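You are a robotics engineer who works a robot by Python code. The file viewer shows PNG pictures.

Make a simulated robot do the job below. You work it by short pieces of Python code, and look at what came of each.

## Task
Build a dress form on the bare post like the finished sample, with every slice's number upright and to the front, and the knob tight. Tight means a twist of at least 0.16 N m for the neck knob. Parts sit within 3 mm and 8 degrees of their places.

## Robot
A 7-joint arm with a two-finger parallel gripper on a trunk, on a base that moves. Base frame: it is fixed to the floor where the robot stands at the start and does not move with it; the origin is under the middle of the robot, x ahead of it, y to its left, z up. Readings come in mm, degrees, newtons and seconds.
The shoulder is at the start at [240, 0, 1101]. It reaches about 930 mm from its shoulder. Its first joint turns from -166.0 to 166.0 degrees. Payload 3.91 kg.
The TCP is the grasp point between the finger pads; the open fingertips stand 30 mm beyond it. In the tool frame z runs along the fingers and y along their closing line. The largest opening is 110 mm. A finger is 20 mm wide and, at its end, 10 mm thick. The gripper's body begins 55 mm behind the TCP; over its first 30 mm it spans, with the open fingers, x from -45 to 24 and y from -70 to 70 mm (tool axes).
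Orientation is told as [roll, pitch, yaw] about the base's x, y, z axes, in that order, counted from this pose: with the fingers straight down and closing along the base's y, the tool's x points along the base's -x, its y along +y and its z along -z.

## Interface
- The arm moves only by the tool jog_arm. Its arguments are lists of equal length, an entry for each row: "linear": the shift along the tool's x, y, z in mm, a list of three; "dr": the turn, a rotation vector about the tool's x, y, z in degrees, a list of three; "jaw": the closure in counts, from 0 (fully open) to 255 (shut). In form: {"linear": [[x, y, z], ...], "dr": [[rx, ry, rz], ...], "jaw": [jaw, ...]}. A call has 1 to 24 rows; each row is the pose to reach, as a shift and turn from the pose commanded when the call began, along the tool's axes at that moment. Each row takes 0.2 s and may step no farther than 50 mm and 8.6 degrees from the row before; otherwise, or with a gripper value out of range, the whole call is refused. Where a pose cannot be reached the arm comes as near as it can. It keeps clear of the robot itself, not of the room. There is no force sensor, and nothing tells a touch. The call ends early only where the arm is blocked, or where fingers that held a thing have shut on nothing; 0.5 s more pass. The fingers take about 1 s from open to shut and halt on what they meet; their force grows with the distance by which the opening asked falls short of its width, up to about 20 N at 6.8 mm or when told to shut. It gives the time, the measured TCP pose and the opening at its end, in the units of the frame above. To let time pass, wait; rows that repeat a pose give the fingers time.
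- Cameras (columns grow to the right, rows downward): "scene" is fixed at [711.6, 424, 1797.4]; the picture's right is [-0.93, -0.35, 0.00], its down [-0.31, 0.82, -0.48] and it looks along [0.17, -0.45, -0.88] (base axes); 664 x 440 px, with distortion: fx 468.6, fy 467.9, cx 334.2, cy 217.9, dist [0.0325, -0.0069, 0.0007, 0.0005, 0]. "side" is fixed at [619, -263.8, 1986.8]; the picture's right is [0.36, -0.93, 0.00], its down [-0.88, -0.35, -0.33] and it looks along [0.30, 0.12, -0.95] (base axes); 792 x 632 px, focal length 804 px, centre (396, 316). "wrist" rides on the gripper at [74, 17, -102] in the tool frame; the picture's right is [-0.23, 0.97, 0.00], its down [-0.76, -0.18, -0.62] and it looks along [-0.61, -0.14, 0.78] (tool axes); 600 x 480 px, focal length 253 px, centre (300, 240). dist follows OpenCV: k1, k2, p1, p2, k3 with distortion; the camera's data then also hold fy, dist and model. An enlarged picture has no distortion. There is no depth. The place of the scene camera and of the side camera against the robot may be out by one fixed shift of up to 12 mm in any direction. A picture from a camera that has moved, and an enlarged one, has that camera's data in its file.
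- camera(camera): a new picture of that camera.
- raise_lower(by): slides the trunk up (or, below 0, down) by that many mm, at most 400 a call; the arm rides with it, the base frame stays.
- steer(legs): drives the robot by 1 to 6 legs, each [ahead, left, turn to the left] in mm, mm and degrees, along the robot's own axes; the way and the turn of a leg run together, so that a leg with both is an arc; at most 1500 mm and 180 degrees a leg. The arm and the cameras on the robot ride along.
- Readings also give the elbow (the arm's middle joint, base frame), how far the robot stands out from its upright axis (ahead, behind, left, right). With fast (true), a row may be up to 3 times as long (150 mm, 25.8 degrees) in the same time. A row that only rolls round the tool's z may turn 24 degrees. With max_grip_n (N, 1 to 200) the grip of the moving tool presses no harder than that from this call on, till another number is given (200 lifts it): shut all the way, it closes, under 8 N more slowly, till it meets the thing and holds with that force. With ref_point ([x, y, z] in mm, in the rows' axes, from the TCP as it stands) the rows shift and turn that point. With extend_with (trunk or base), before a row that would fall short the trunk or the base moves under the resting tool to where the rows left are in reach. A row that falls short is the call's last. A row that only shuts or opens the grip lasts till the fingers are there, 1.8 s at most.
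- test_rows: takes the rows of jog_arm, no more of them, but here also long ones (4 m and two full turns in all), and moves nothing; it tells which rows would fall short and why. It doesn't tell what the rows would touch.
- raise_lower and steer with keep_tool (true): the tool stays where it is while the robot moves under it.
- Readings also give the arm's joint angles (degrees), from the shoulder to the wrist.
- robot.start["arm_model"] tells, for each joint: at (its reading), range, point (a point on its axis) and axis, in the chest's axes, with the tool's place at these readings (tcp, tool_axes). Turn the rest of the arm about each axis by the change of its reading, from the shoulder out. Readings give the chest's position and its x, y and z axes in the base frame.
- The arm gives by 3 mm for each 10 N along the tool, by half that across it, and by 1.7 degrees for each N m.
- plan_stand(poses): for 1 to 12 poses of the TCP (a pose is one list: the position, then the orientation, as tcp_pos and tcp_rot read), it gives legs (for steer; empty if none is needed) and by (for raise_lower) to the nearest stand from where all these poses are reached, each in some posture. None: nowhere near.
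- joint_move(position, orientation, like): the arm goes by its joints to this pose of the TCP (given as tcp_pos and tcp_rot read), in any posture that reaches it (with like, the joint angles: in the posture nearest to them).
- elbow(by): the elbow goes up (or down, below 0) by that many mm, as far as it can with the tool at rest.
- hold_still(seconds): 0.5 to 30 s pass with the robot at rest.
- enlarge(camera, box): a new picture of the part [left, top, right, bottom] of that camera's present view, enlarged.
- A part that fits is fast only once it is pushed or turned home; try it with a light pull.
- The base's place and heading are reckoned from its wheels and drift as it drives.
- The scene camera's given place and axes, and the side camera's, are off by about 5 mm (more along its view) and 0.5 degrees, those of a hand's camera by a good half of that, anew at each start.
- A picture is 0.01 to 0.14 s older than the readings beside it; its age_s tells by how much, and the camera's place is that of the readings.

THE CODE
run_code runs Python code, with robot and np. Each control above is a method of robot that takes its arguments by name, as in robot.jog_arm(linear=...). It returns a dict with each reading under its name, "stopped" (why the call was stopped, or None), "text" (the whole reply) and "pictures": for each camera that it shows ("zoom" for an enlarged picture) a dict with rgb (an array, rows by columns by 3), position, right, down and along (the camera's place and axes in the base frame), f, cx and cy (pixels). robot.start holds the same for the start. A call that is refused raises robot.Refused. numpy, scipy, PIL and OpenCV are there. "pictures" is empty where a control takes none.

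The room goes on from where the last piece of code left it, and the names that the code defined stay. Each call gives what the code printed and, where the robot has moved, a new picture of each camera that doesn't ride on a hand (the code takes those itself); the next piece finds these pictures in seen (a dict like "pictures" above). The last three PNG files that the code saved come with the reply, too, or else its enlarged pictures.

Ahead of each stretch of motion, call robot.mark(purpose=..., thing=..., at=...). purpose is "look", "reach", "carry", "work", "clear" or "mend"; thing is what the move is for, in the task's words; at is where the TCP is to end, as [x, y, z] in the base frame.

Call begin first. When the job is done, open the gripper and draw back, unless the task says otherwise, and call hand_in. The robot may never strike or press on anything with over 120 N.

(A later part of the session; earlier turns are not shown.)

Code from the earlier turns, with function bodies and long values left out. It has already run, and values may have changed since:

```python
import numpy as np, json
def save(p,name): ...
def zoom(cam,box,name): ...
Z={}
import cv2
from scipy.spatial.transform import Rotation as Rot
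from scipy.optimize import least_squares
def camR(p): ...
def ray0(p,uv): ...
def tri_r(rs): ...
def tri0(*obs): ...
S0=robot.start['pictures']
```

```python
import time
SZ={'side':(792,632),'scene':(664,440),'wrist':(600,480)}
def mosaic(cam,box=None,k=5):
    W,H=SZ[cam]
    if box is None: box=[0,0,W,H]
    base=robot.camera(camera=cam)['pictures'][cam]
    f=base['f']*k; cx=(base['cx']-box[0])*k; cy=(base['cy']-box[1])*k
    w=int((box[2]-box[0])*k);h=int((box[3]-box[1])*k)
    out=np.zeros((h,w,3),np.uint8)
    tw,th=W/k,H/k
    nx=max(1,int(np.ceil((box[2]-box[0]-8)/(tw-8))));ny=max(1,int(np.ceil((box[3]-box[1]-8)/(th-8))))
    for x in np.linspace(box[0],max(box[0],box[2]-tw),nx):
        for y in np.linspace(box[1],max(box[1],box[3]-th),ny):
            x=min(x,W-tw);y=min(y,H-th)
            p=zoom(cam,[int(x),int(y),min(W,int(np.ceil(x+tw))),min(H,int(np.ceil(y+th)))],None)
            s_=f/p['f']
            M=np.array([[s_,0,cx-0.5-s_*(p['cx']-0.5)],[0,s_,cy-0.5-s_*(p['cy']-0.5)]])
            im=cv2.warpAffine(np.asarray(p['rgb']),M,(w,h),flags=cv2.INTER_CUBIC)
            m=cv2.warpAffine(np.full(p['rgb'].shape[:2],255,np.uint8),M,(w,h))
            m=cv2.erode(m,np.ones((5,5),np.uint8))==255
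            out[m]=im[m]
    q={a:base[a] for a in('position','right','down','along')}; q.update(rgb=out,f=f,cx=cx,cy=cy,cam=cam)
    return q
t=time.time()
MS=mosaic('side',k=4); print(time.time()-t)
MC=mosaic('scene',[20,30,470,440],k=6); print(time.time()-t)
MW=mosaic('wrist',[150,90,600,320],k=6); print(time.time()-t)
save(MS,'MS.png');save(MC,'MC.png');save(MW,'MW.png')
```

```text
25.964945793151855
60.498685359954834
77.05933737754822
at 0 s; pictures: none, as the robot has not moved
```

View /workdir/runs/start0/MW.png

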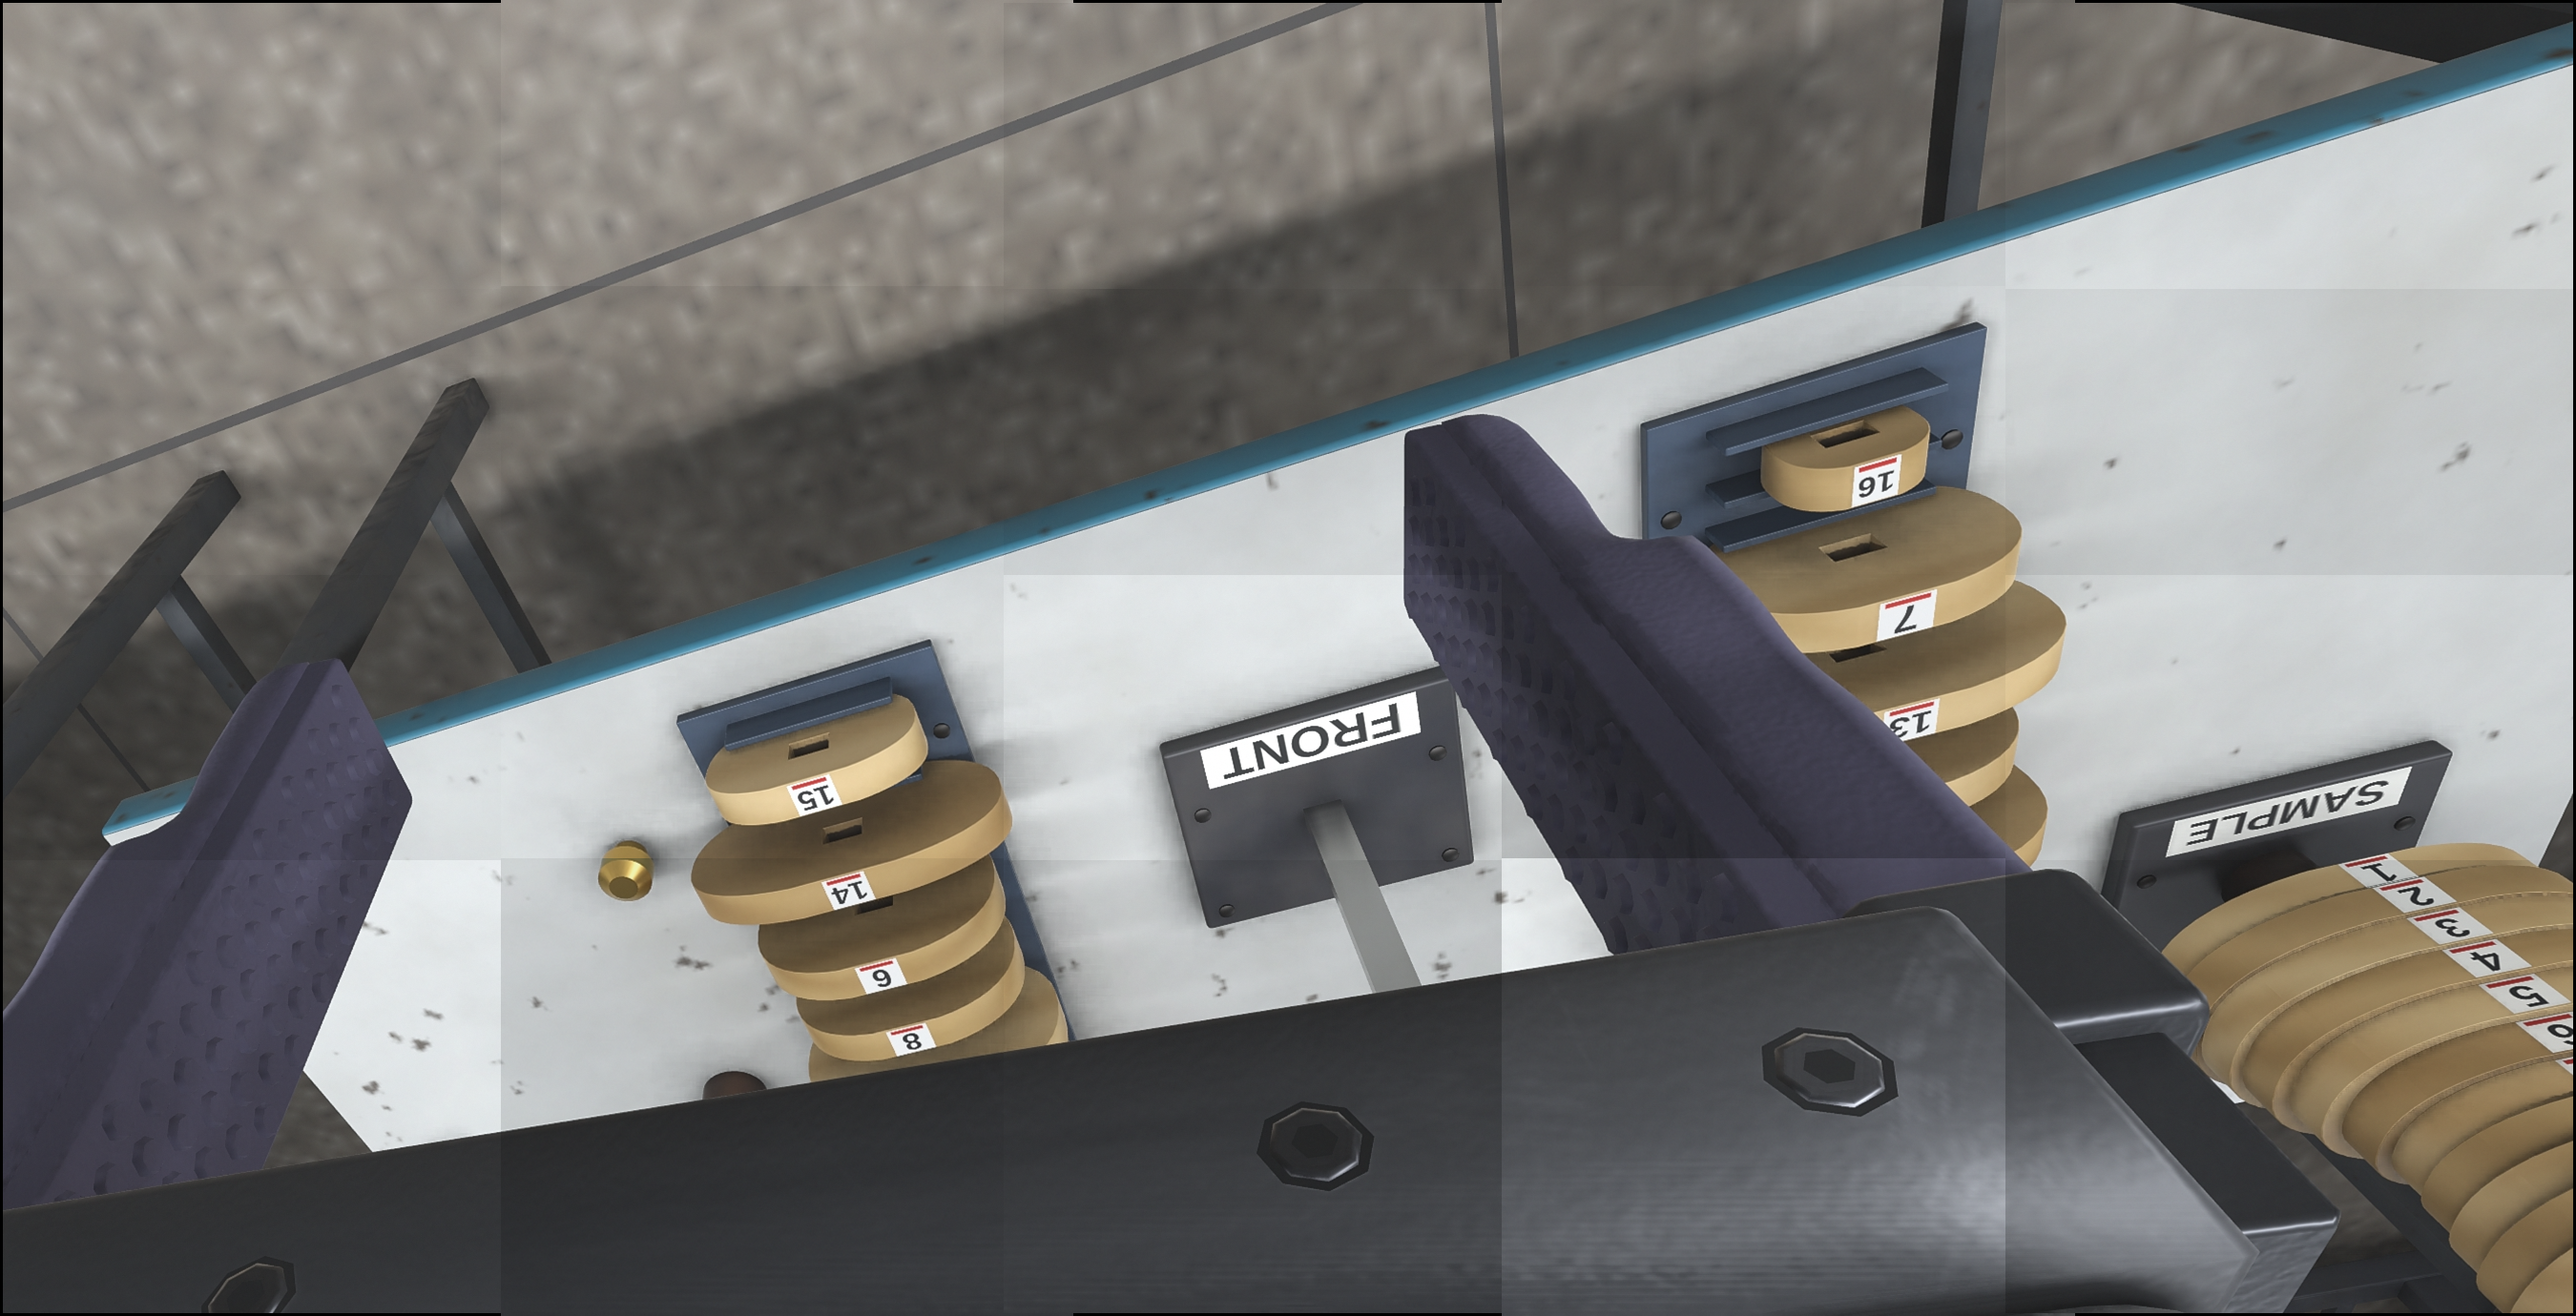

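View /workdir/runs/start0/MS.png

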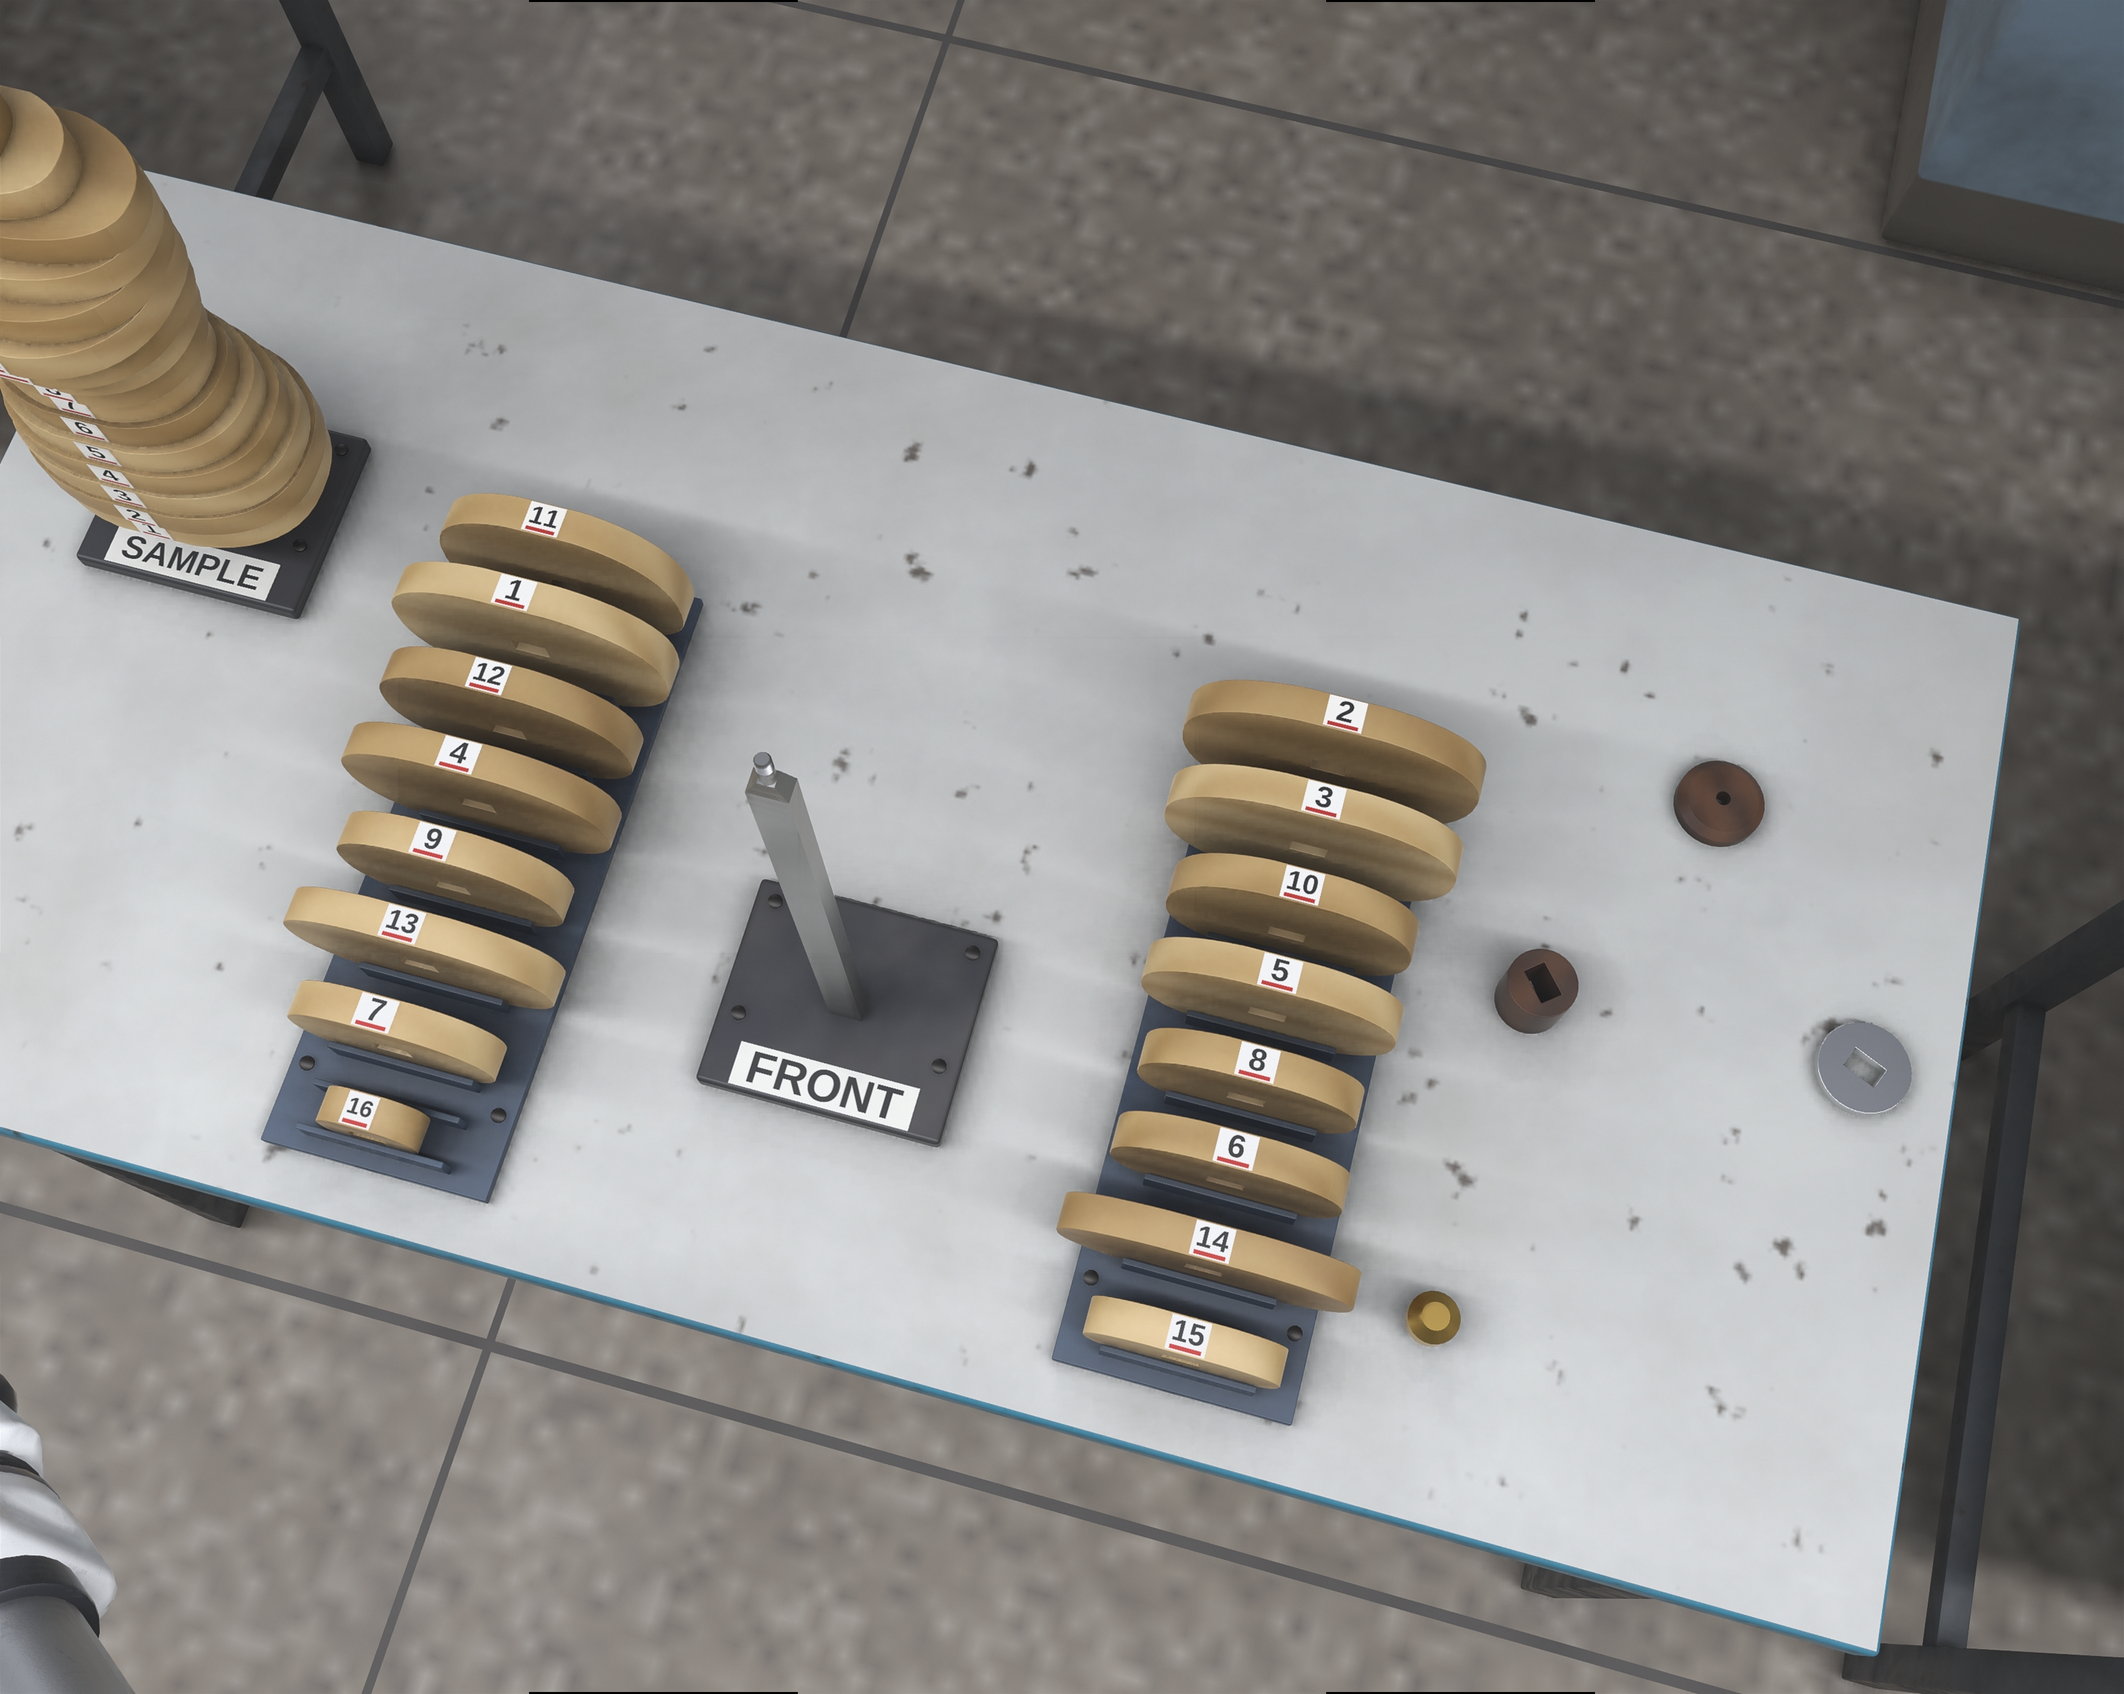

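View /workdir/runs/start0/MC.png

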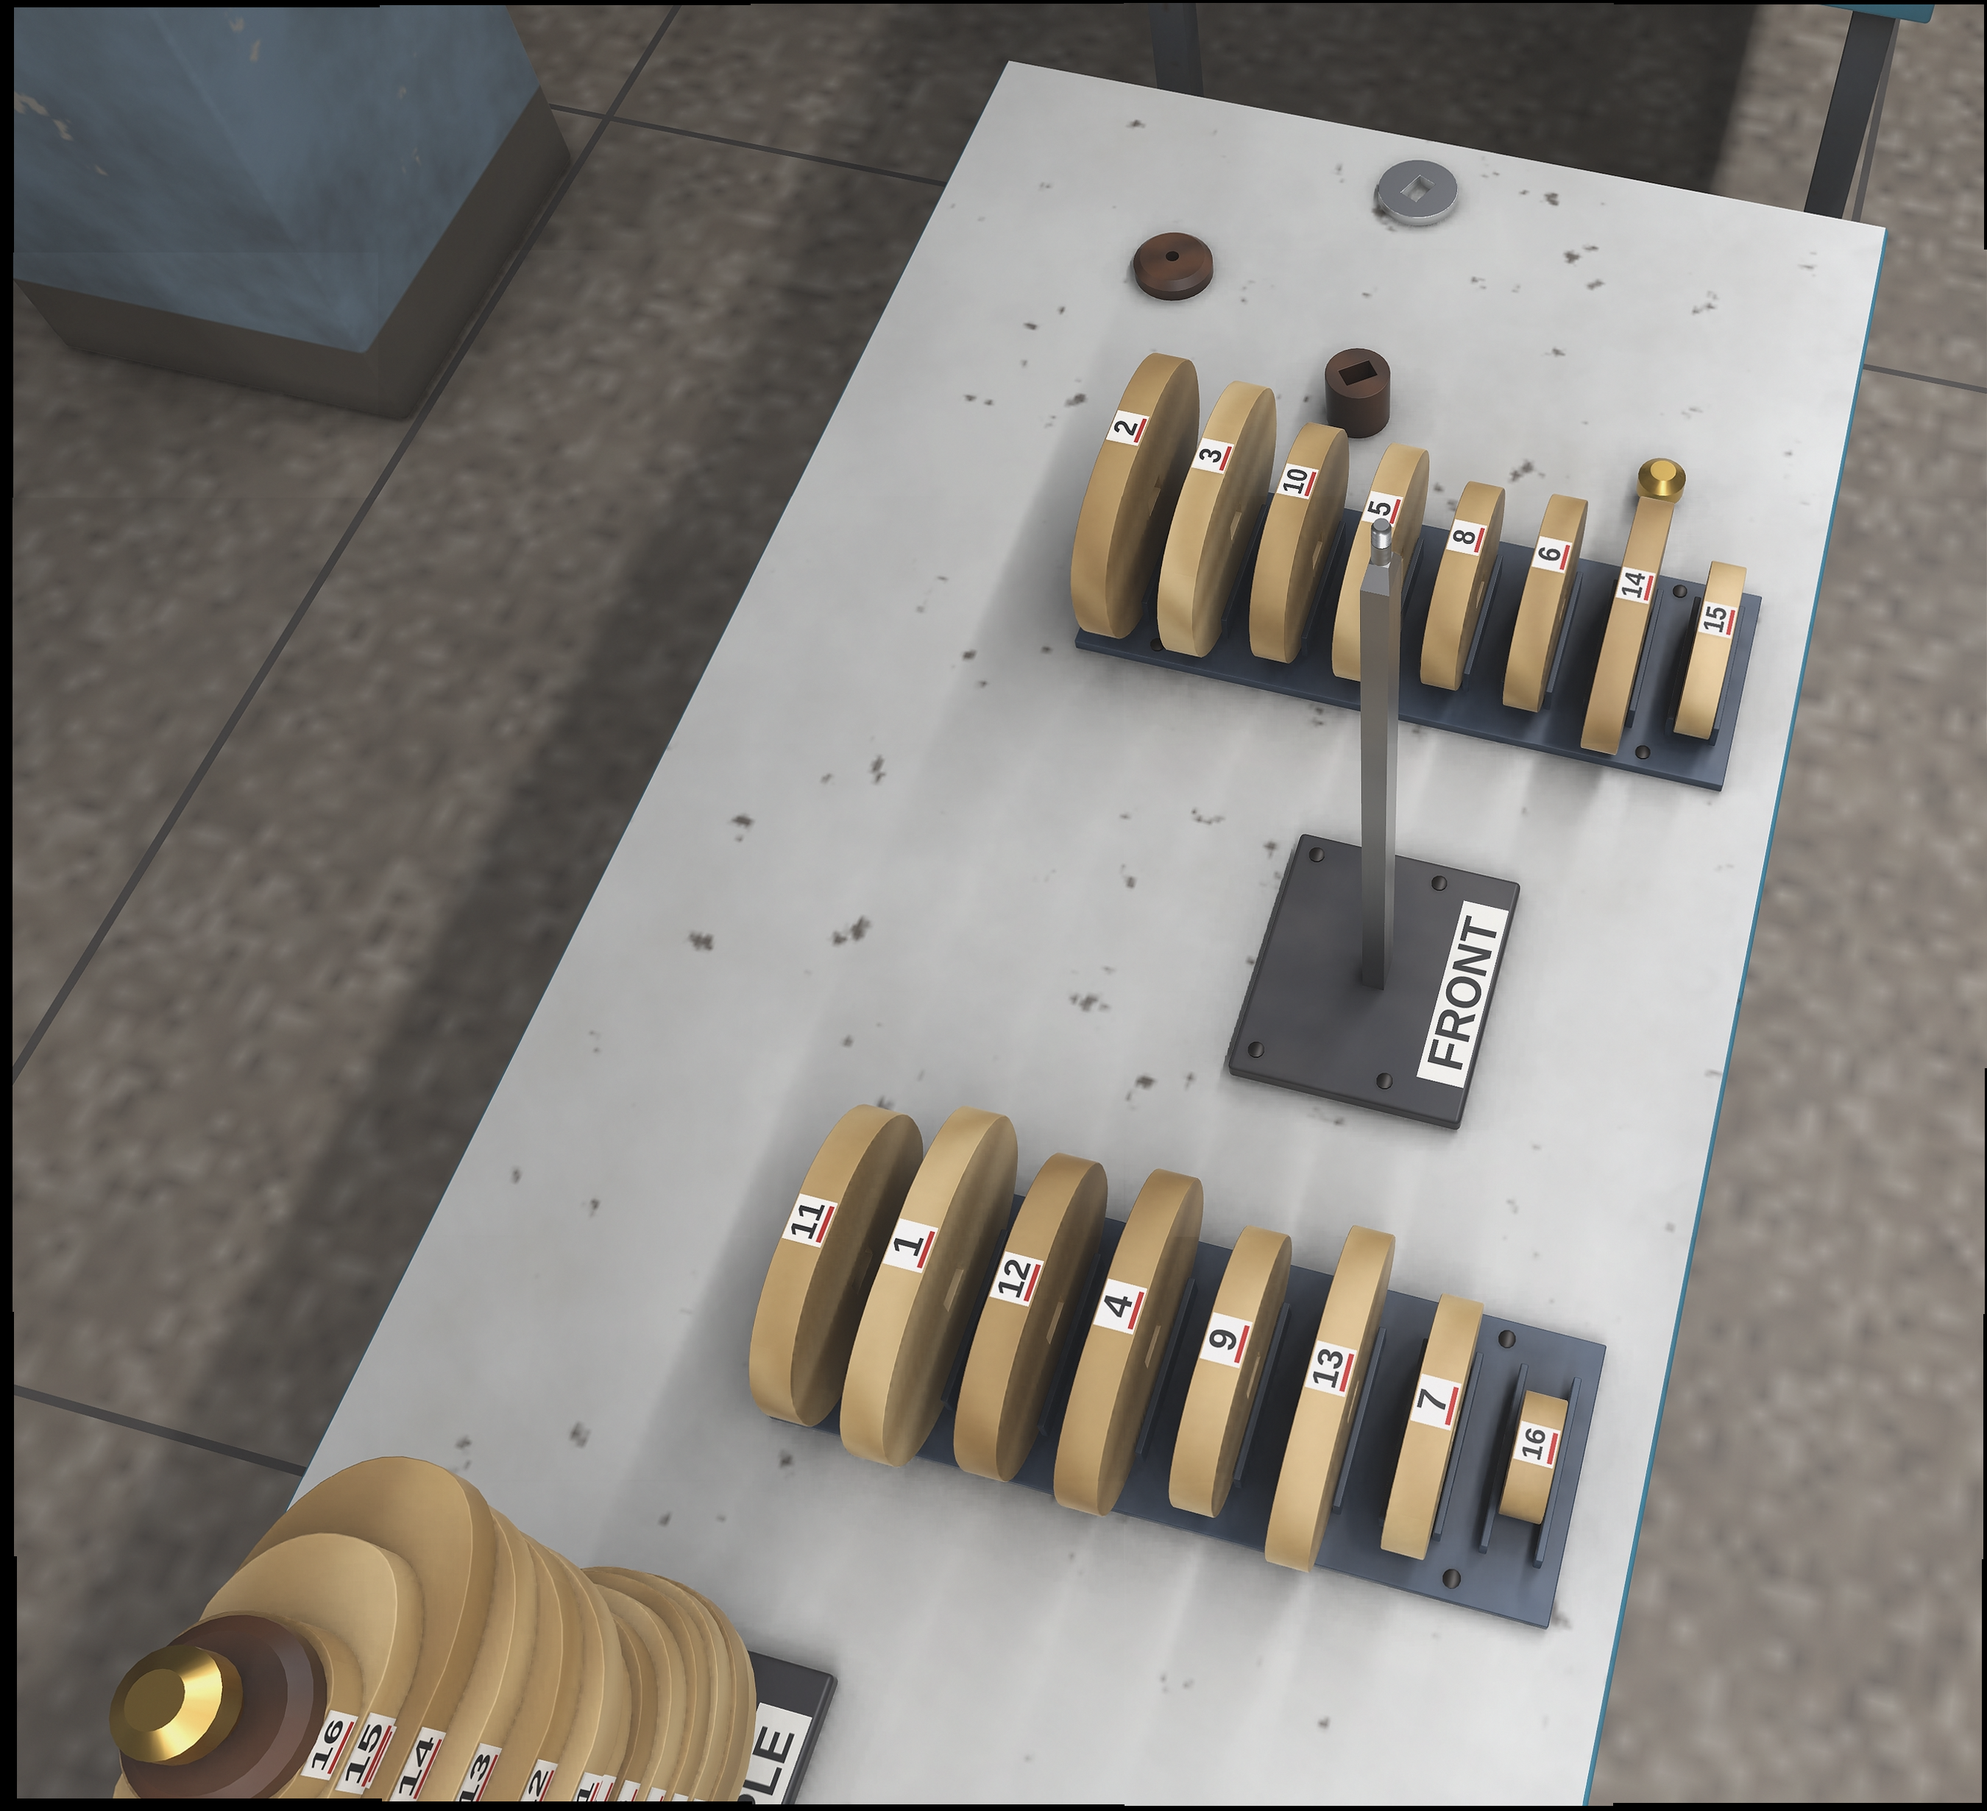

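```python
from scipy import ndimage as ndi
kS=3168/2156;kC=2700/2016;kW=2700/2576
def redbars(p,minA=20):
    im=np.asarray(p['rgb']).astype(float)
    r=im[...,0]-im[...,1]; m=(r>55)&(im[...,1]-im[...,2]<14)
    lab,n=ndi.label(m); out=[]
    for i,sl in enumerate(ndi.find_objects(lab)):
        yy,xx=np.nonzero(lab[sl]==i+1)
        if len(yy)>=minA: out.append((xx.mean()+sl[1].start+0.5,yy.mean()+sl[0].start+0.5,len(yy)))
    return np.array(out)
rS,rC,rW=redbars(MS),redbars(MC),redbars(MW)
LS={11:(547,538),1:(517,613),12:(491,699),4:(460,778),9:(434,866),13:(403,950),7:(376,1041),16:(360,1140),2:(1362,737),3:(1340,824),10:(1320,912),5:(1296,1001),8:(1272,1093),6:(1251,1181),14:(1227,1275),15:(1203,1371)}
LC={11:(837,1241),1:(940,1267),12:(1047,1301),4:(1153,1328),9:(1259,1363),13:(1367,1392),7:(1473,1425),16:(1575,1469),2:(1157,437),3:(1243,465),10:(1329,491),8:(1502,547),6:(1588,565),14:(1673,596),15:(1756,631)}
LW={16:(1878,465),7:(1908,601),15:(811,784),14:(845,880),6:(877,966),8:(907,1030)}
def near(r,uv,k):
    d=np.linalg.norm(r[:,:2]-np.array(uv)*k,axis=1); i=d.argmin(); assert d[i]<8,(uv,d[i]); return r[i,:2]
OBS={}  # name -> list of (pic, uv, sigma_px)
def add(n,p,uv,s=1.0): OBS.setdefault(n,[]).append((p,np.array(uv,float),s))
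for n,uv in LS.items(): add('r%d'%n,MS,near(rS,uv,kS),0.5)
for n,uv in LC.items(): add('r%d'%n,MC,near(rC,uv,kC),0.5)
for n,uv in LW.items(): add('r%d'%n,MW,near(rW,uv,kW),0.5)
man={'tip':((773,771),(1401,533),None),
'F1':((753,1058),(1438,1091),(1420,732)),'F2':((934,1106),(1486,913),(1209,789)),'F3':((922,1148),(1531,924),(1200,750)),'F4':((739,1099),(1485,1103),(1416,692)),
'tc1':((2049,629),(1023,62),None),'tc2':((1905,1677),(1912,231),(103,834)),
'caph':((1749,810),(1189,260),None),'knobt':((1458,1336),(1687,477),(623,888)),
'bL1':((311,1079),(1473,1601),(1952,439)),'bL2':((506,1132),(1529,1358),(1671,520)),'bR1':((1107,1297),(1667,763),(942,731)),'bR2':((1314,1353),(1704,600),None),
'bP1':((786,914),(1274,1064),(1450,855)),'bP2':((987,967),(1336,867),(1226,911)),'bP3':((953,1082),(1460,896),(1202,816)),'bP4':((750,1028),(1405,1096),(1437,753)),
'S1':((284,574),(771,1727),(2166,857)),'S2':((269,610),(824,1742),(2176,822))}
for n,(a,b,c) in man.items():
    for p,uv,k in((MS,a,kS),(MC,b,kC),(MW,c,kW)):
        if uv is not None: add(n,p,(np.array(uv)+0.3)*k,1.2)
def proj0(p,X):
    c=(np.asarray(X)-p['position'])@camR(p)
    return np.stack([p['cx']+p['f']*c[...,0]/c[...,2],p['cy']+p['f']*c[...,1]/c[...,2]],-1)
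def onz(ray,z): o,d=ray; return o+d*(z-o[2])/d[2]
def ortho0(p,c,half,res,pr=proj0):
    g=np.arange(-half,half+1e-6,res); A,B=np.meshgrid(g,g)
    X=np.stack([c[0]-B,c[1]-A,np.full_like(A,c[2])],-1); uv=(pr(p,X)-0.5).astype(np.float32)
    return cv2.remap(np.asarray(p['rgb']),uv[...,0],uv[...,1],cv2.INTER_CUBIC)
sp=[((926,459),(711,954),None),((1045,477),(753,833),None),((932,576),(866,943),None),((1098,581),(890,779),None),((1227,649),(983,664),None),((1551,729),(1092,405),None),((1649,677),(1046,330),None),((1965,770),(1152,125),None),((1904,1247),(1574,201),(372,1088)),((1809,1266),(1595,260),(420,1044)),((1768,1291),(1618,289),(432,1015)),((1482,1191),(1547,477),(692,964)),((1658,1241),(1580,357),(537,1003)),((507,430),(587,1455),None),((436,497),(797,1480),None),((854,774),(1102,1016),(1441,967)),((690,412),(602,1223),None),((721,354),(523,1192),None),((140,835),(1343,1748),(2280,544)),((1043,870),(1225,829),(1220,986)),((1748,1425),(1729,312),(373,929))]
sp[18]=((223,982),(1343,1748),(2111,464))
for i,(a,b,c) in enumerate(sp):
    X=onz(ray0(MS,np.array(a)*kS),733); T=cv2.cvtColor(ortho0(MS,X,13,0.25),cv2.COLOR_RGB2GRAY)
    add('sp%d'%i,MS,np.array(a)*kS,0.7); o=[]
    for p,uv,k in((MC,b,kC),(MW,c,kW)):
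        if uv is None: continue
        Y=onz(ray0(p,np.array(uv)*k),733); I=cv2.cvtColor(ortho0(p,Y,18,0.25),cv2.COLOR_RGB2GRAY)
        r=cv2.matchTemplate(I,T,cv2.TM_CCOEFF_NORMED); j=np.unravel_index(r.argmax(),r.shape)
        Y2=Y+np.array([-(j[0]-20)*.25,-(j[1]-20)*.25,0]); o.append((round(float(r.max()),2),j))
        if r.max()>0.8: add('sp%d'%i,p,proj0(p,Y2),0.8)
CAL={c:np.zeros(6) for c in('side','scene','wrist')}  # shift in camera axes (mm), rotvec in camera axes (deg)
def pose_of(p,cal=None):
    c=(cal or CAL)[p['cam']]; 
    if 'R0' not in p: p['R0']=camR(p)
    R=p['R0']
    return np.array(p['position'])+R@c[:3]+p.get('off',0),R@Rot.from_rotvec(np.radians(c[3:])).as_matrix()
def ray(p,uv,cal=None):
    o,R=pose_of(p,cal); d=R@np.array([(uv[0]-p['cx'])/p['f'],(uv[1]-p['cy'])/p['f'],1.]); return o,d/np.linalg.norm(d)
def proj(p,X,cal=None):
    o,R=pose_of(p,cal); c=(np.asarray(X,float)-o)@R
    return np.stack([p['cx']+p['f']*c[...,0]/c[...,2],p['cy']+p['f']*c[...,1]/c[...,2]],-1)
def tri(*obs,cal=None): return tri_r([ray(o[0],o[1],cal) for o in obs])
def res(x):
    cal={'side':x[:6],'scene':x[6:12],'wrist':x[12:18]}; r=[]
    for n,ob in OBS.items():
        if len(ob)<2: continue
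        X,_=tri(*ob,cal=cal)
        for p,uv,s in ob: r+=list((proj(p,X,cal)-uv)/s)
        if n.startswith('sp'): r.append((X[2]-x[18])/0.6)
    for c,p in(('side',MS),('scene',MC)):
        r+=list((cal[c][:3]-camR(p).T@x[19:22])/np.array([3,3,5]))+list(cal[c][3:]/0.3)
    r+=list(cal['wrist'][:3]/2)+list(cal['wrist'][3:]/0.18)+list(x[19:22]/6)
    return np.array(r)
x0=np.zeros(22);x0[18]=733
sol=least_squares(res,x0,loss='soft_l1');x=sol.x
print(x,np.sqrt(np.mean(sol.fun**2)))
CAL={'side':x[:6],'scene':x[6:12],'wrist':x[12:18]}
for n,ob in OBS.items():
    if len(ob)>1 : print(n,*tri(*ob))
```

```text
[ -0.73   1.84  12.04   0.06   0.24  -0.01  -2.07   9.38  22.42   0.17   0.46  -0.09  -0.22   0.29  -0.58   0.02  -0.11  -0.11 721.03   1.54   1.73 -13.88] 0.2982430482076414
r11 [1056.52  229.62  846.91] [0.03, 0.03]
r1 [1007.09  224.21  848.71] [0.02, 0.02]
r12 [957.58 218.89 838.79] [0.04, 0.04]
r4 [908.03 213.54 837.88] [0.0, 0.0]
r9 [858.52 208.18 826.85] [0.0, 0.0]
r13 [808.98 202.84 824.94] [0.02, 0.02]
r7 [759.47 197.44 813.92] [0.03, 0.01, 0.03]
r16 [710.01 192.13 782.97] [0.02, 0.03, 0.01]
r2 [1108.09 -245.71  853.58] [0.02, 0.02]
r3 [1058.6  -251.06  844.6 ] [0.01, 0.01]
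r10 [1009.08 -256.37  837.59] [0.01, 0.01]
r8 [ 910.03 -267.12  818.79] [0.02, 0.03, 0.05]
r6 [ 860.53 -272.52  819.84] [0.04, 0.03, 0.02]
r14 [ 811.   -277.88  807.92] [0.03, 0.02, 0.02]
r15 [ 761.48 -283.21  791.94] [0.02, 0.04, 0.04]
tip [ 881.95  -29.7  1137.8 ] [0.01, 0.01]
F1 [839.75  20.41 735.58] [0.11, 0.06, 0.12]
F2 [851.69 -88.34 735.45] [0.13, 0.18, 0.07]
F3 [826.4  -91.07 734.47] [0.49, 0.33, 0.32]
F4 [814.35  18.06 735.8 ] [0.31, 0.13, 0.28]
tc1 [1394.49 -623.14  719.42] [0.2, 0.2]
tc2 [ 756.47 -693.06  718.39] [0.23, 0.47, 0.33]
caph [1199.96 -477.03  734.69] [0.09, 0.09]
knobt [ 834.98 -408.53  750.44] [0.11, 0.16, 0.09]
bL1 [735.54 255.06 730.13] [0.19, 0.12, 0.18]
bL2 [748.64 136.17 729.57] [0.26, 0.16, 0.13]
bR1 [ 787.04 -220.15  730.05] [0.2, 0.18, 0.06]
bR2 [ 800.34 -338.97  729.36] [0.22, 0.22]
bP1 [926.7   37.37 735.99] [0.46, 0.2, 0.35]
bP2 [940.01 -85.62 735.43] [0.29, 0.23, 0.27]
bP3 [868.81 -93.27 735.46] [0.15, 0.26, 0.29]
bP4 [855.29  29.26 735.54] [0.18, 0.15, 0.05]
S1 [1016.92  420.79  735.58] [0.16, 0.1, 0.12]
S2 [991.28 417.83 735.84] [0.33, 0.14, 0.22]
sp0 [1246.32   82.33  720.97] [0.0, 0.0]
sp1 [1262.34    5.89  721.01] [0.07, 0.07]
sp2 [1170.35   46.51  721.  ] [0.03, 0.03]
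sp3 [1205.47  -52.75  721.13] [0.02, 0.02]
sp4 [1191.25 -145.04  721.  ] [0.12, 0.12]
sp5 [1213.57 -350.44  720.95] [0.02, 0.02]
sp6 [1269.54 -396.99  721.05] [0.06, 0.06]
sp7 [1280.61 -596.    721.09] [0.02, 0.02]
sp8 [ 981.   -633.85  720.92] [0.06, 0.07, 0.05]
sp9 [ 950.75 -586.06  721.01] [0.07, 0.09, 0.06]
sp10 [ 928.5  -567.98  721.08] [0.07, 0.01, 0.06]
sp11 [ 923.71 -399.13  720.84] [0.02, 0.07, 0.06]
sp12 [ 932.98 -501.81  721.04] [0.02, 0.03, 0.04]
sp13 [1166.28  343.45  721.26] [0.02, 0.02]
sp15 [1028.49   39.3   721.15] [0.08, 0.08]
sp16 [1221.88  238.61  721.1 ] [0.06, 0.06]
sp17 [1268.94  237.84  721.01] [0.05, 0.05]
sp18 [770.04 335.47 720.96] [0.02, 0.08, 0.1]
sp19 [1012.9   -91.67  721.18] [0.01, 0.01, 0.02]
sp20 [ 852.77 -577.49  720.93] [0.03, 0.03]
at 0 s; pictures: none, as the robot has not moved
```

```python
PT={n:tri(*ob)[0] for n,ob in OBS.items() if len(ob)>1}
def setframe():
    global YAW,RL,OL
    d=(PT['r11']-PT['r16'])+(PT['r2']-PT['r15']); YAW=np.degrees(np.arctan2(d[1],d[0]))
    RL=Rot.from_euler('z',YAW,degrees=True).as_matrix()
    OL=np.array([PT['tip'][0],PT['tip'][1],np.mean([PT[n][2] for n in PT if n.startswith('sp')])])
setframe()
def L2B(p): return np.asarray(p,float)@RL.T+OL
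def B2L(p): return (np.asarray(p,float)-OL)@RL
print(YAW,OL)
for n in PT:
    if not n.startswith('sp'): print(n,B2L(PT[n]),end='; ')
def zoom(cam,box,name=None):
    r=robot.enlarge(camera=cam,box=[int(v) for v in box]); p=dict(r['pictures']['zoom']); p['cam']=cam
    if name: save(p,name)
    return p
def pic(cam,name=None):
    p=dict(robot.camera(camera=cam)['pictures'][cam]); p['cam']=cam
    if name: save(p,name)
    return p
def zat(cam,X,k=6,name=None,base=None):
    if base is None: base=pic(cam) if cam=='wrist' else dict(S0[cam],cam=cam)
    W,H=SZ[cam]; u,v=proj(base,X); w,h=round(W/k),round(H/k)
    l=int(np.clip(u-w/2,0,W-w));t=int(np.clip(v-h/2,0,H-h))
    return zoom(cam,[l,t,l+w,t+h],name)
def plane(p,o,a,b,ra,rb,res,grid=None):
    # image right = a, image up = b  (local frame)
    ga=np.arange(ra[0],ra[1],res)+res/2; gb=np.arange(rb[1],rb[0],-res)-res/2; A,B=np.meshgrid(ga,gb)
    X=L2B(np.array(o,float)+A[...,None]*np.array(a,float)+B[...,None]*np.array(b,float))
    uv=(proj(p,X)-0.5).astype(np.float32)
    im=cv2.remap(np.asarray(p['rgb']),uv[...,0],uv[...,1],cv2.INTER_CUBIC)
    if grid:
        for g in np.arange(np.ceil(ra[0]/grid)*grid,ra[1],grid):
            c=int((g-ra[0])/res); cv2.line(im,(c,0),(c,6),(0,255,0),1); cv2.putText(im,'%g'%g,(c-8,18),0,0.35,(0,255,0))
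        for g in np.arange(np.ceil(rb[0]/grid)*grid,rb[1],grid):
            c=int((rb[1]-g)/res); cv2.line(im,(0,c),(6,c),(0,255,0),1); cv2.putText(im,'%g'%g,(8,c+4),0,0.35,(0,255,0))
    return im
def top(p,c,h,res,grid=None): return plane(p,c,(0,-1,0),(1,0,0),(-h,h),(-h,h),res,grid)
def crop(p,X,h,k=1):
    u,v=proj(p,X); u=int(u);v=int(v)
    M=np.array([[k,0,-(u-h)*k+(k-1)/2],[0,k,-(v-h)*k+(k-1)/2]],float)
    q=dict(p); q['rgb']=cv2.warpAffine(np.asarray(p['rgb']),M,(int(2*h*k),int(2*h*k)),flags=cv2.INTER_CUBIC)
    q['f']=p['f']*k;q['cx']=(p['cx']-(u-h))*k;q['cy']=(p['cy']-(v-h))*k
    return q
def row(*ims):
    ims=[np.asarray(i['rgb'] if isinstance(i,dict) else i) for i in ims]; h=max(i.shape[0] for i in ims)
    return np.hstack([np.pad(i,((0,h-i.shape[0]),(0,0),(0,0))) for i in ims])
X=L2B([0,0,395])
tS=crop(zat('side',X),X,100,3);tC=crop(zat('scene',X),X,75,4)
save(row(tS,tC),'a.png')
parts={'sleeve':L2B(B2L([1038,-405,740])),'disc':np.array([1069,-601,725.]),'cap':PT['caph']-[0,0,5],'knob':PT['knobt']-[0,0,12]}
PP={n:(crop(zat('side',X),X,125,1.6),crop(zat('scene',X),X,66.67,3)) for n,X in parts.items()}
save(np.vstack([row(*[PP[n][0] for n in PP]),row(*[PP[n][1] for n in PP])]),'b.png')
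```

```text
6.174868924721678 [881.95 -29.7  721.04]
r11 [201.45 239.03 125.87]; r1 [151.73 238.97 127.68]; r12 [101.92 239.01 117.75]; r4 [ 52.09 239.02 116.84]; r9 [  2.29 239.02 105.82]; r13 [-47.53 239.04 103.91]; r7 [-97.34 238.99  92.88]; r16 [-147.09  239.03   61.94]; r2 [ 201.59 -239.08  132.55]; r3 [ 151.81 -239.08  123.56]; r10 [ 102.01 -239.03  116.55]; r8 [   2.38 -239.07   97.75]; r6 [ -47.41 -239.11   98.81]; r14 [ -97.23 -239.11   86.89]; r15 [-147.05 -239.08   70.91]; tip [  0.     0.   416.77]; F1 [-36.57  54.35  14.55]; F2 [-36.39 -55.05  14.42]; F3 [-61.84 -55.04  13.43]; F4 [-62.07  54.75  14.76]; tc1 [ 445.73 -645.13   -1.61]; tc2 [-196.11 -646.01   -2.65]; caph [ 268.04 -478.94   13.66]; knobt [ -87.45 -371.58   29.41]; bL1 [-114.94  298.85    9.09]; bL2 [-114.7   179.24    8.54]; bR1 [-114.85 -179.14    9.02]; bR2 [-114.4  -298.7     8.33]; bP1 [51.7  61.86 14.96]; bP2 [ 51.7  -61.84  14.39]; bP3 [-19.91 -61.8   14.42]; bP4 [-20.17  61.48  14.51]; S1 [182.64 433.35  14.55]; S2 [156.83 433.17  14.8 ];
at 0 s; pictures: a.png, b.png
```

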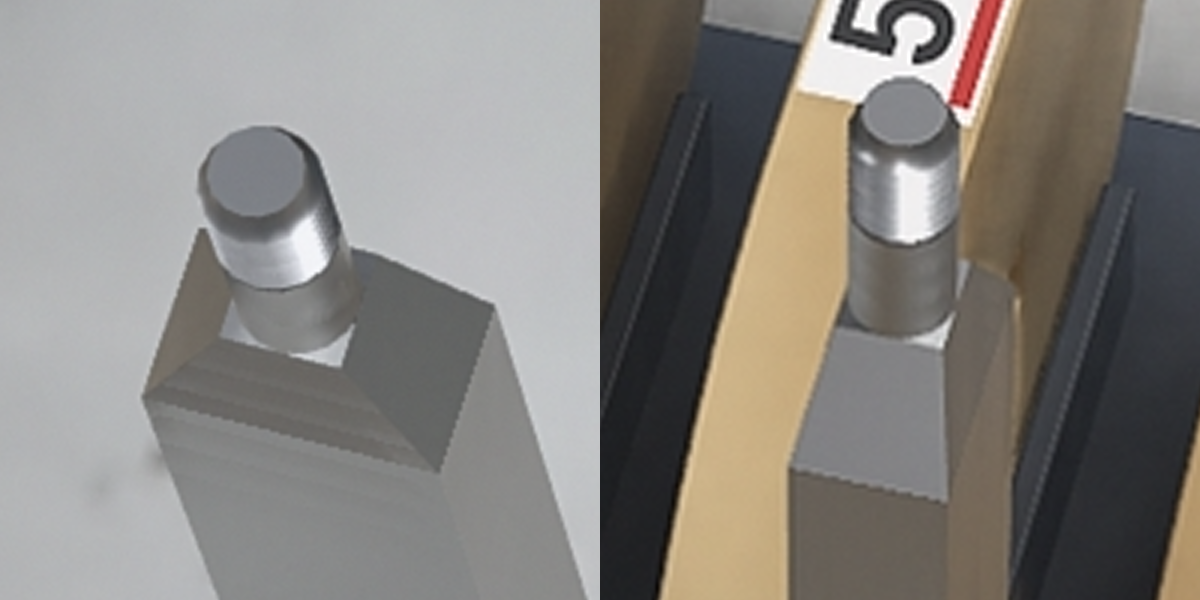

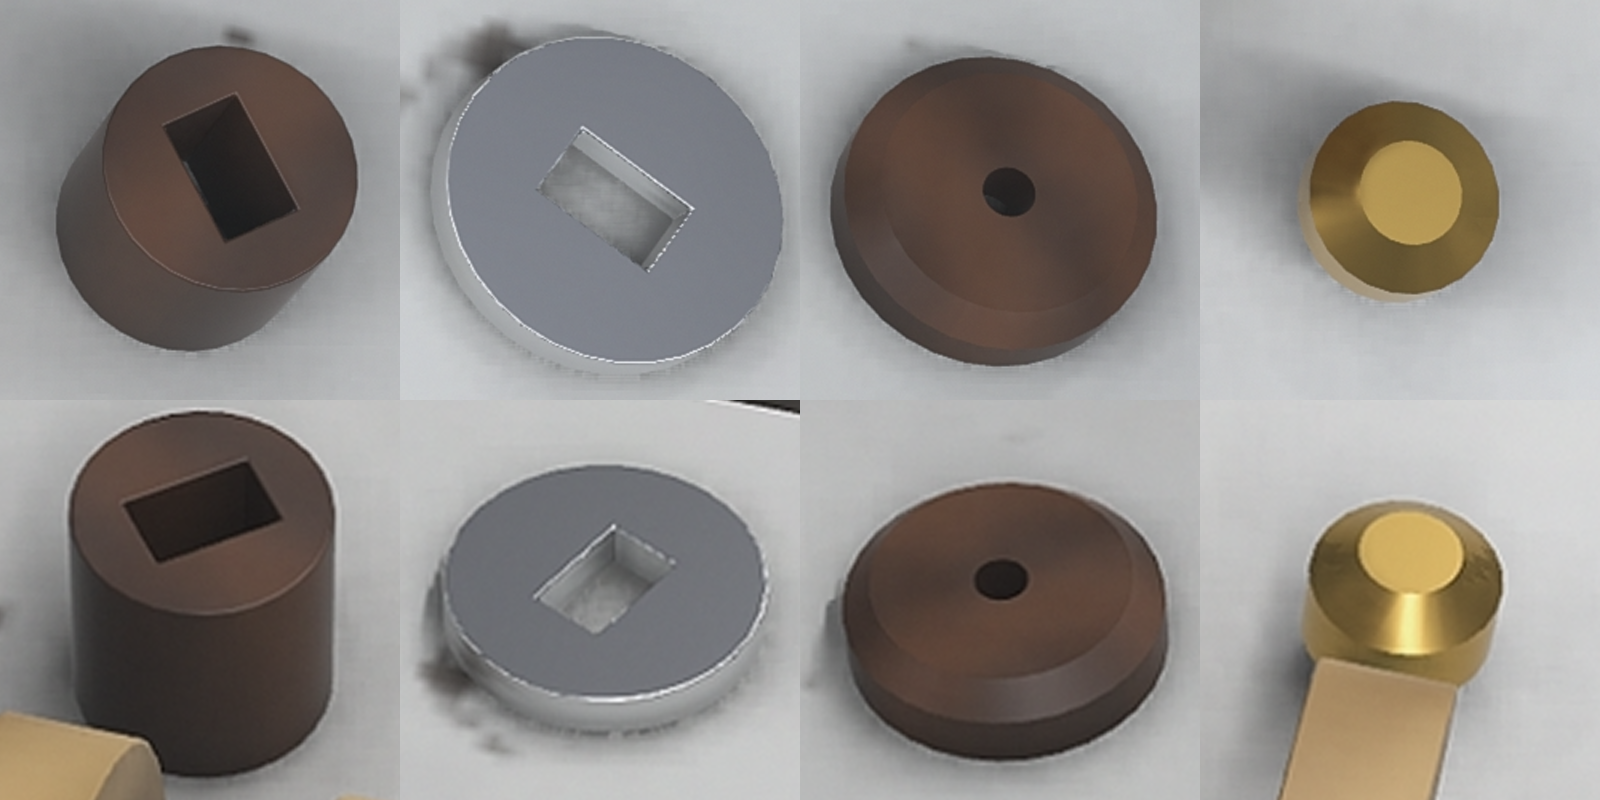

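```python
def TL(*obs):
    X,r=tri(*obs); return B2L(X),r
def onzL(p,uv,z): return B2L(onz(ray(p,uv),z+OL[2]))
print('tip',TL((tS,(257,171)),(tC,(305,110))))
print('corner FL',TL((tS,(143,398)),(tC,(347,500))))
print('corner FR',TL((tS,(439,472)),(tC,(417,300))))
print('corner BL',TL((tS,(201,229)),(tC,(190,466))))
print('top FL',TL((tS,(219,337)),(tC,(343,349))))
print('top FR',TL((tS,(342,367)),(tC,(372,264))))
print('stud w',np.linalg.norm(onzL(tC,(248,140),414)-onzL(tC,(359,140),414)))
# thread end
for z in (395,400,403,405): print(z,np.linalg.norm(onzL(tC,(303,245),z)[:2]))
a,b=PP['sleeve']
H=[TL((a,u),(b,v))[0] for u,v in(((237,93),(123,103)),((164,125),(158,163)),((225,242),(282,119)),((299,209),(248,59)))]
def rect(H):
    H=np.array(H);c=H.mean(0); e1=(H[1]-H[0]+H[2]-H[3])/2; e2=(H[2]-H[1]+H[3]-H[0])/2
    if np.linalg.norm(e1)>np.linalg.norm(e2): e1,e2=e2,e1
    return c,np.linalg.norm(e2),np.linalg.norm(e1),np.degrees(np.arctan2(e2[1],e2[0]))%180,(np.degrees(np.arctan2(e1[1],e1[0]))+90)%180
print('sleeve',rect(H)); c=rect(H)[0]; print([np.linalg.norm(onzL(a,u,c[2])-c) for u in((357,178),(103,160),(222,46),(240,291))])
a,b=PP['disc']
H=[TL((a,u),(b,v))[0] for u,v in(((183,127),(135,198)),((137,189),(196,236)),((247,271),(276,162)),((293,209),(214,125)))]
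print('disc',rect(H)); c=rect(H)[0]; print([np.linalg.norm(onzL(a,u,c[2])-c) for u in((383,215),(48,185),(200,37),(230,362))])
a,b=PP['cap']; c=TL((a,(209,192)),(b,(201,179)))[0]; print('cap',c,[np.linalg.norm(onzL(a,u,c[2])-c) for u in((183,191),(235,193))],[np.linalg.norm((onzL(b,u,9)-c)[:2]) for u in((43,210),(367,200))])
a,b=PP['knob']; c=TL((a,(211,192)),(b,(211,152)))[0]; print('knob',c,[np.linalg.norm(onzL(a,u,c[2])-c) for u in((161,190),(262,195))])
c2=TL((a,(205,198)),(b,(206,178)))[0]; print(c2,[np.linalg.norm(onzL(a,u,c2[2])-c2) for u in((110,195),(300,200))])
kw=crop(MW,PT['knobt']-[0,0,15],50,5); ks=crop(zat('scene',L2B([218,488,410])),L2B([218,488,410]),170,1.5)
save(row(kw,ks),'a.png')
ims=[]
for n in (16,7,15,14):
    c=B2L(PT['r%d'%n]); ims.append(plane(MW,(c[0]-2.8,c[1],0),(0,-1,0),(0,0,1),(-50,50),(-5,100),0.3,10))
save(row(*ims),'b.png')
```

```text
tip (array([ -0.05,  -0.14, 417.72]), [0.11, 0.11])
corner FL (array([ -6.  ,   9.78, 386.21]), [0.03, 0.03])
corner FR (array([ -5.91,  -9.7 , 385.08]), [0.45, 0.45])
corner BL (array([  5.85,   9.75, 386.24]), [0.17, 0.17])
top FL (array([ -4.08,   3.95, 396.22]), [0.08, 0.08])
top FR (array([ -4.03,  -4.09, 395.97]), [0.22, 0.22])
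stud w 7.8323937677857
395 5.205697182046473
400 1.5016073281748987
403 0.7378480928213299
405 2.2141806529550427
sleeve (array([ 114.78, -390.57,   39.8 ]), np.float64(21.396849227385715), np.float64(13.495319905781033), np.float64(38.8756370774083), np.float64(38.84363424133778))
[np.float64(20.4720085733331), np.float64(20.839059557458285), np.float64(20.586968911350166), np.float64(20.750273710001416)]
disc (array([ 124.3 , -589.12,    7.92]), np.float64(21.397271090461793), np.float64(13.62972165405825), np.float64(64.43956489517245), np.float64(64.83262582101523))
[np.float64(27.532443077125492), np.float64(27.475864813681678), np.float64(27.413221078352564), np.float64(27.457955493721656)]
cap [ 267.76 -478.95   14.08] [np.float64(4.48720065674487), np.float64(4.409717151803988)] [np.float64(26.709586639500124), np.float64(27.07070605054123)]
knob [ -87.65 -371.23   29.99] [np.float64(7.810723981958871), np.float64(7.936090038978144)]
[ -87.7  -371.42   23.44] [np.float64(14.926460212863804), np.float64(14.859622875344943)]
at 0 s; pictures: a.png, b.png
```

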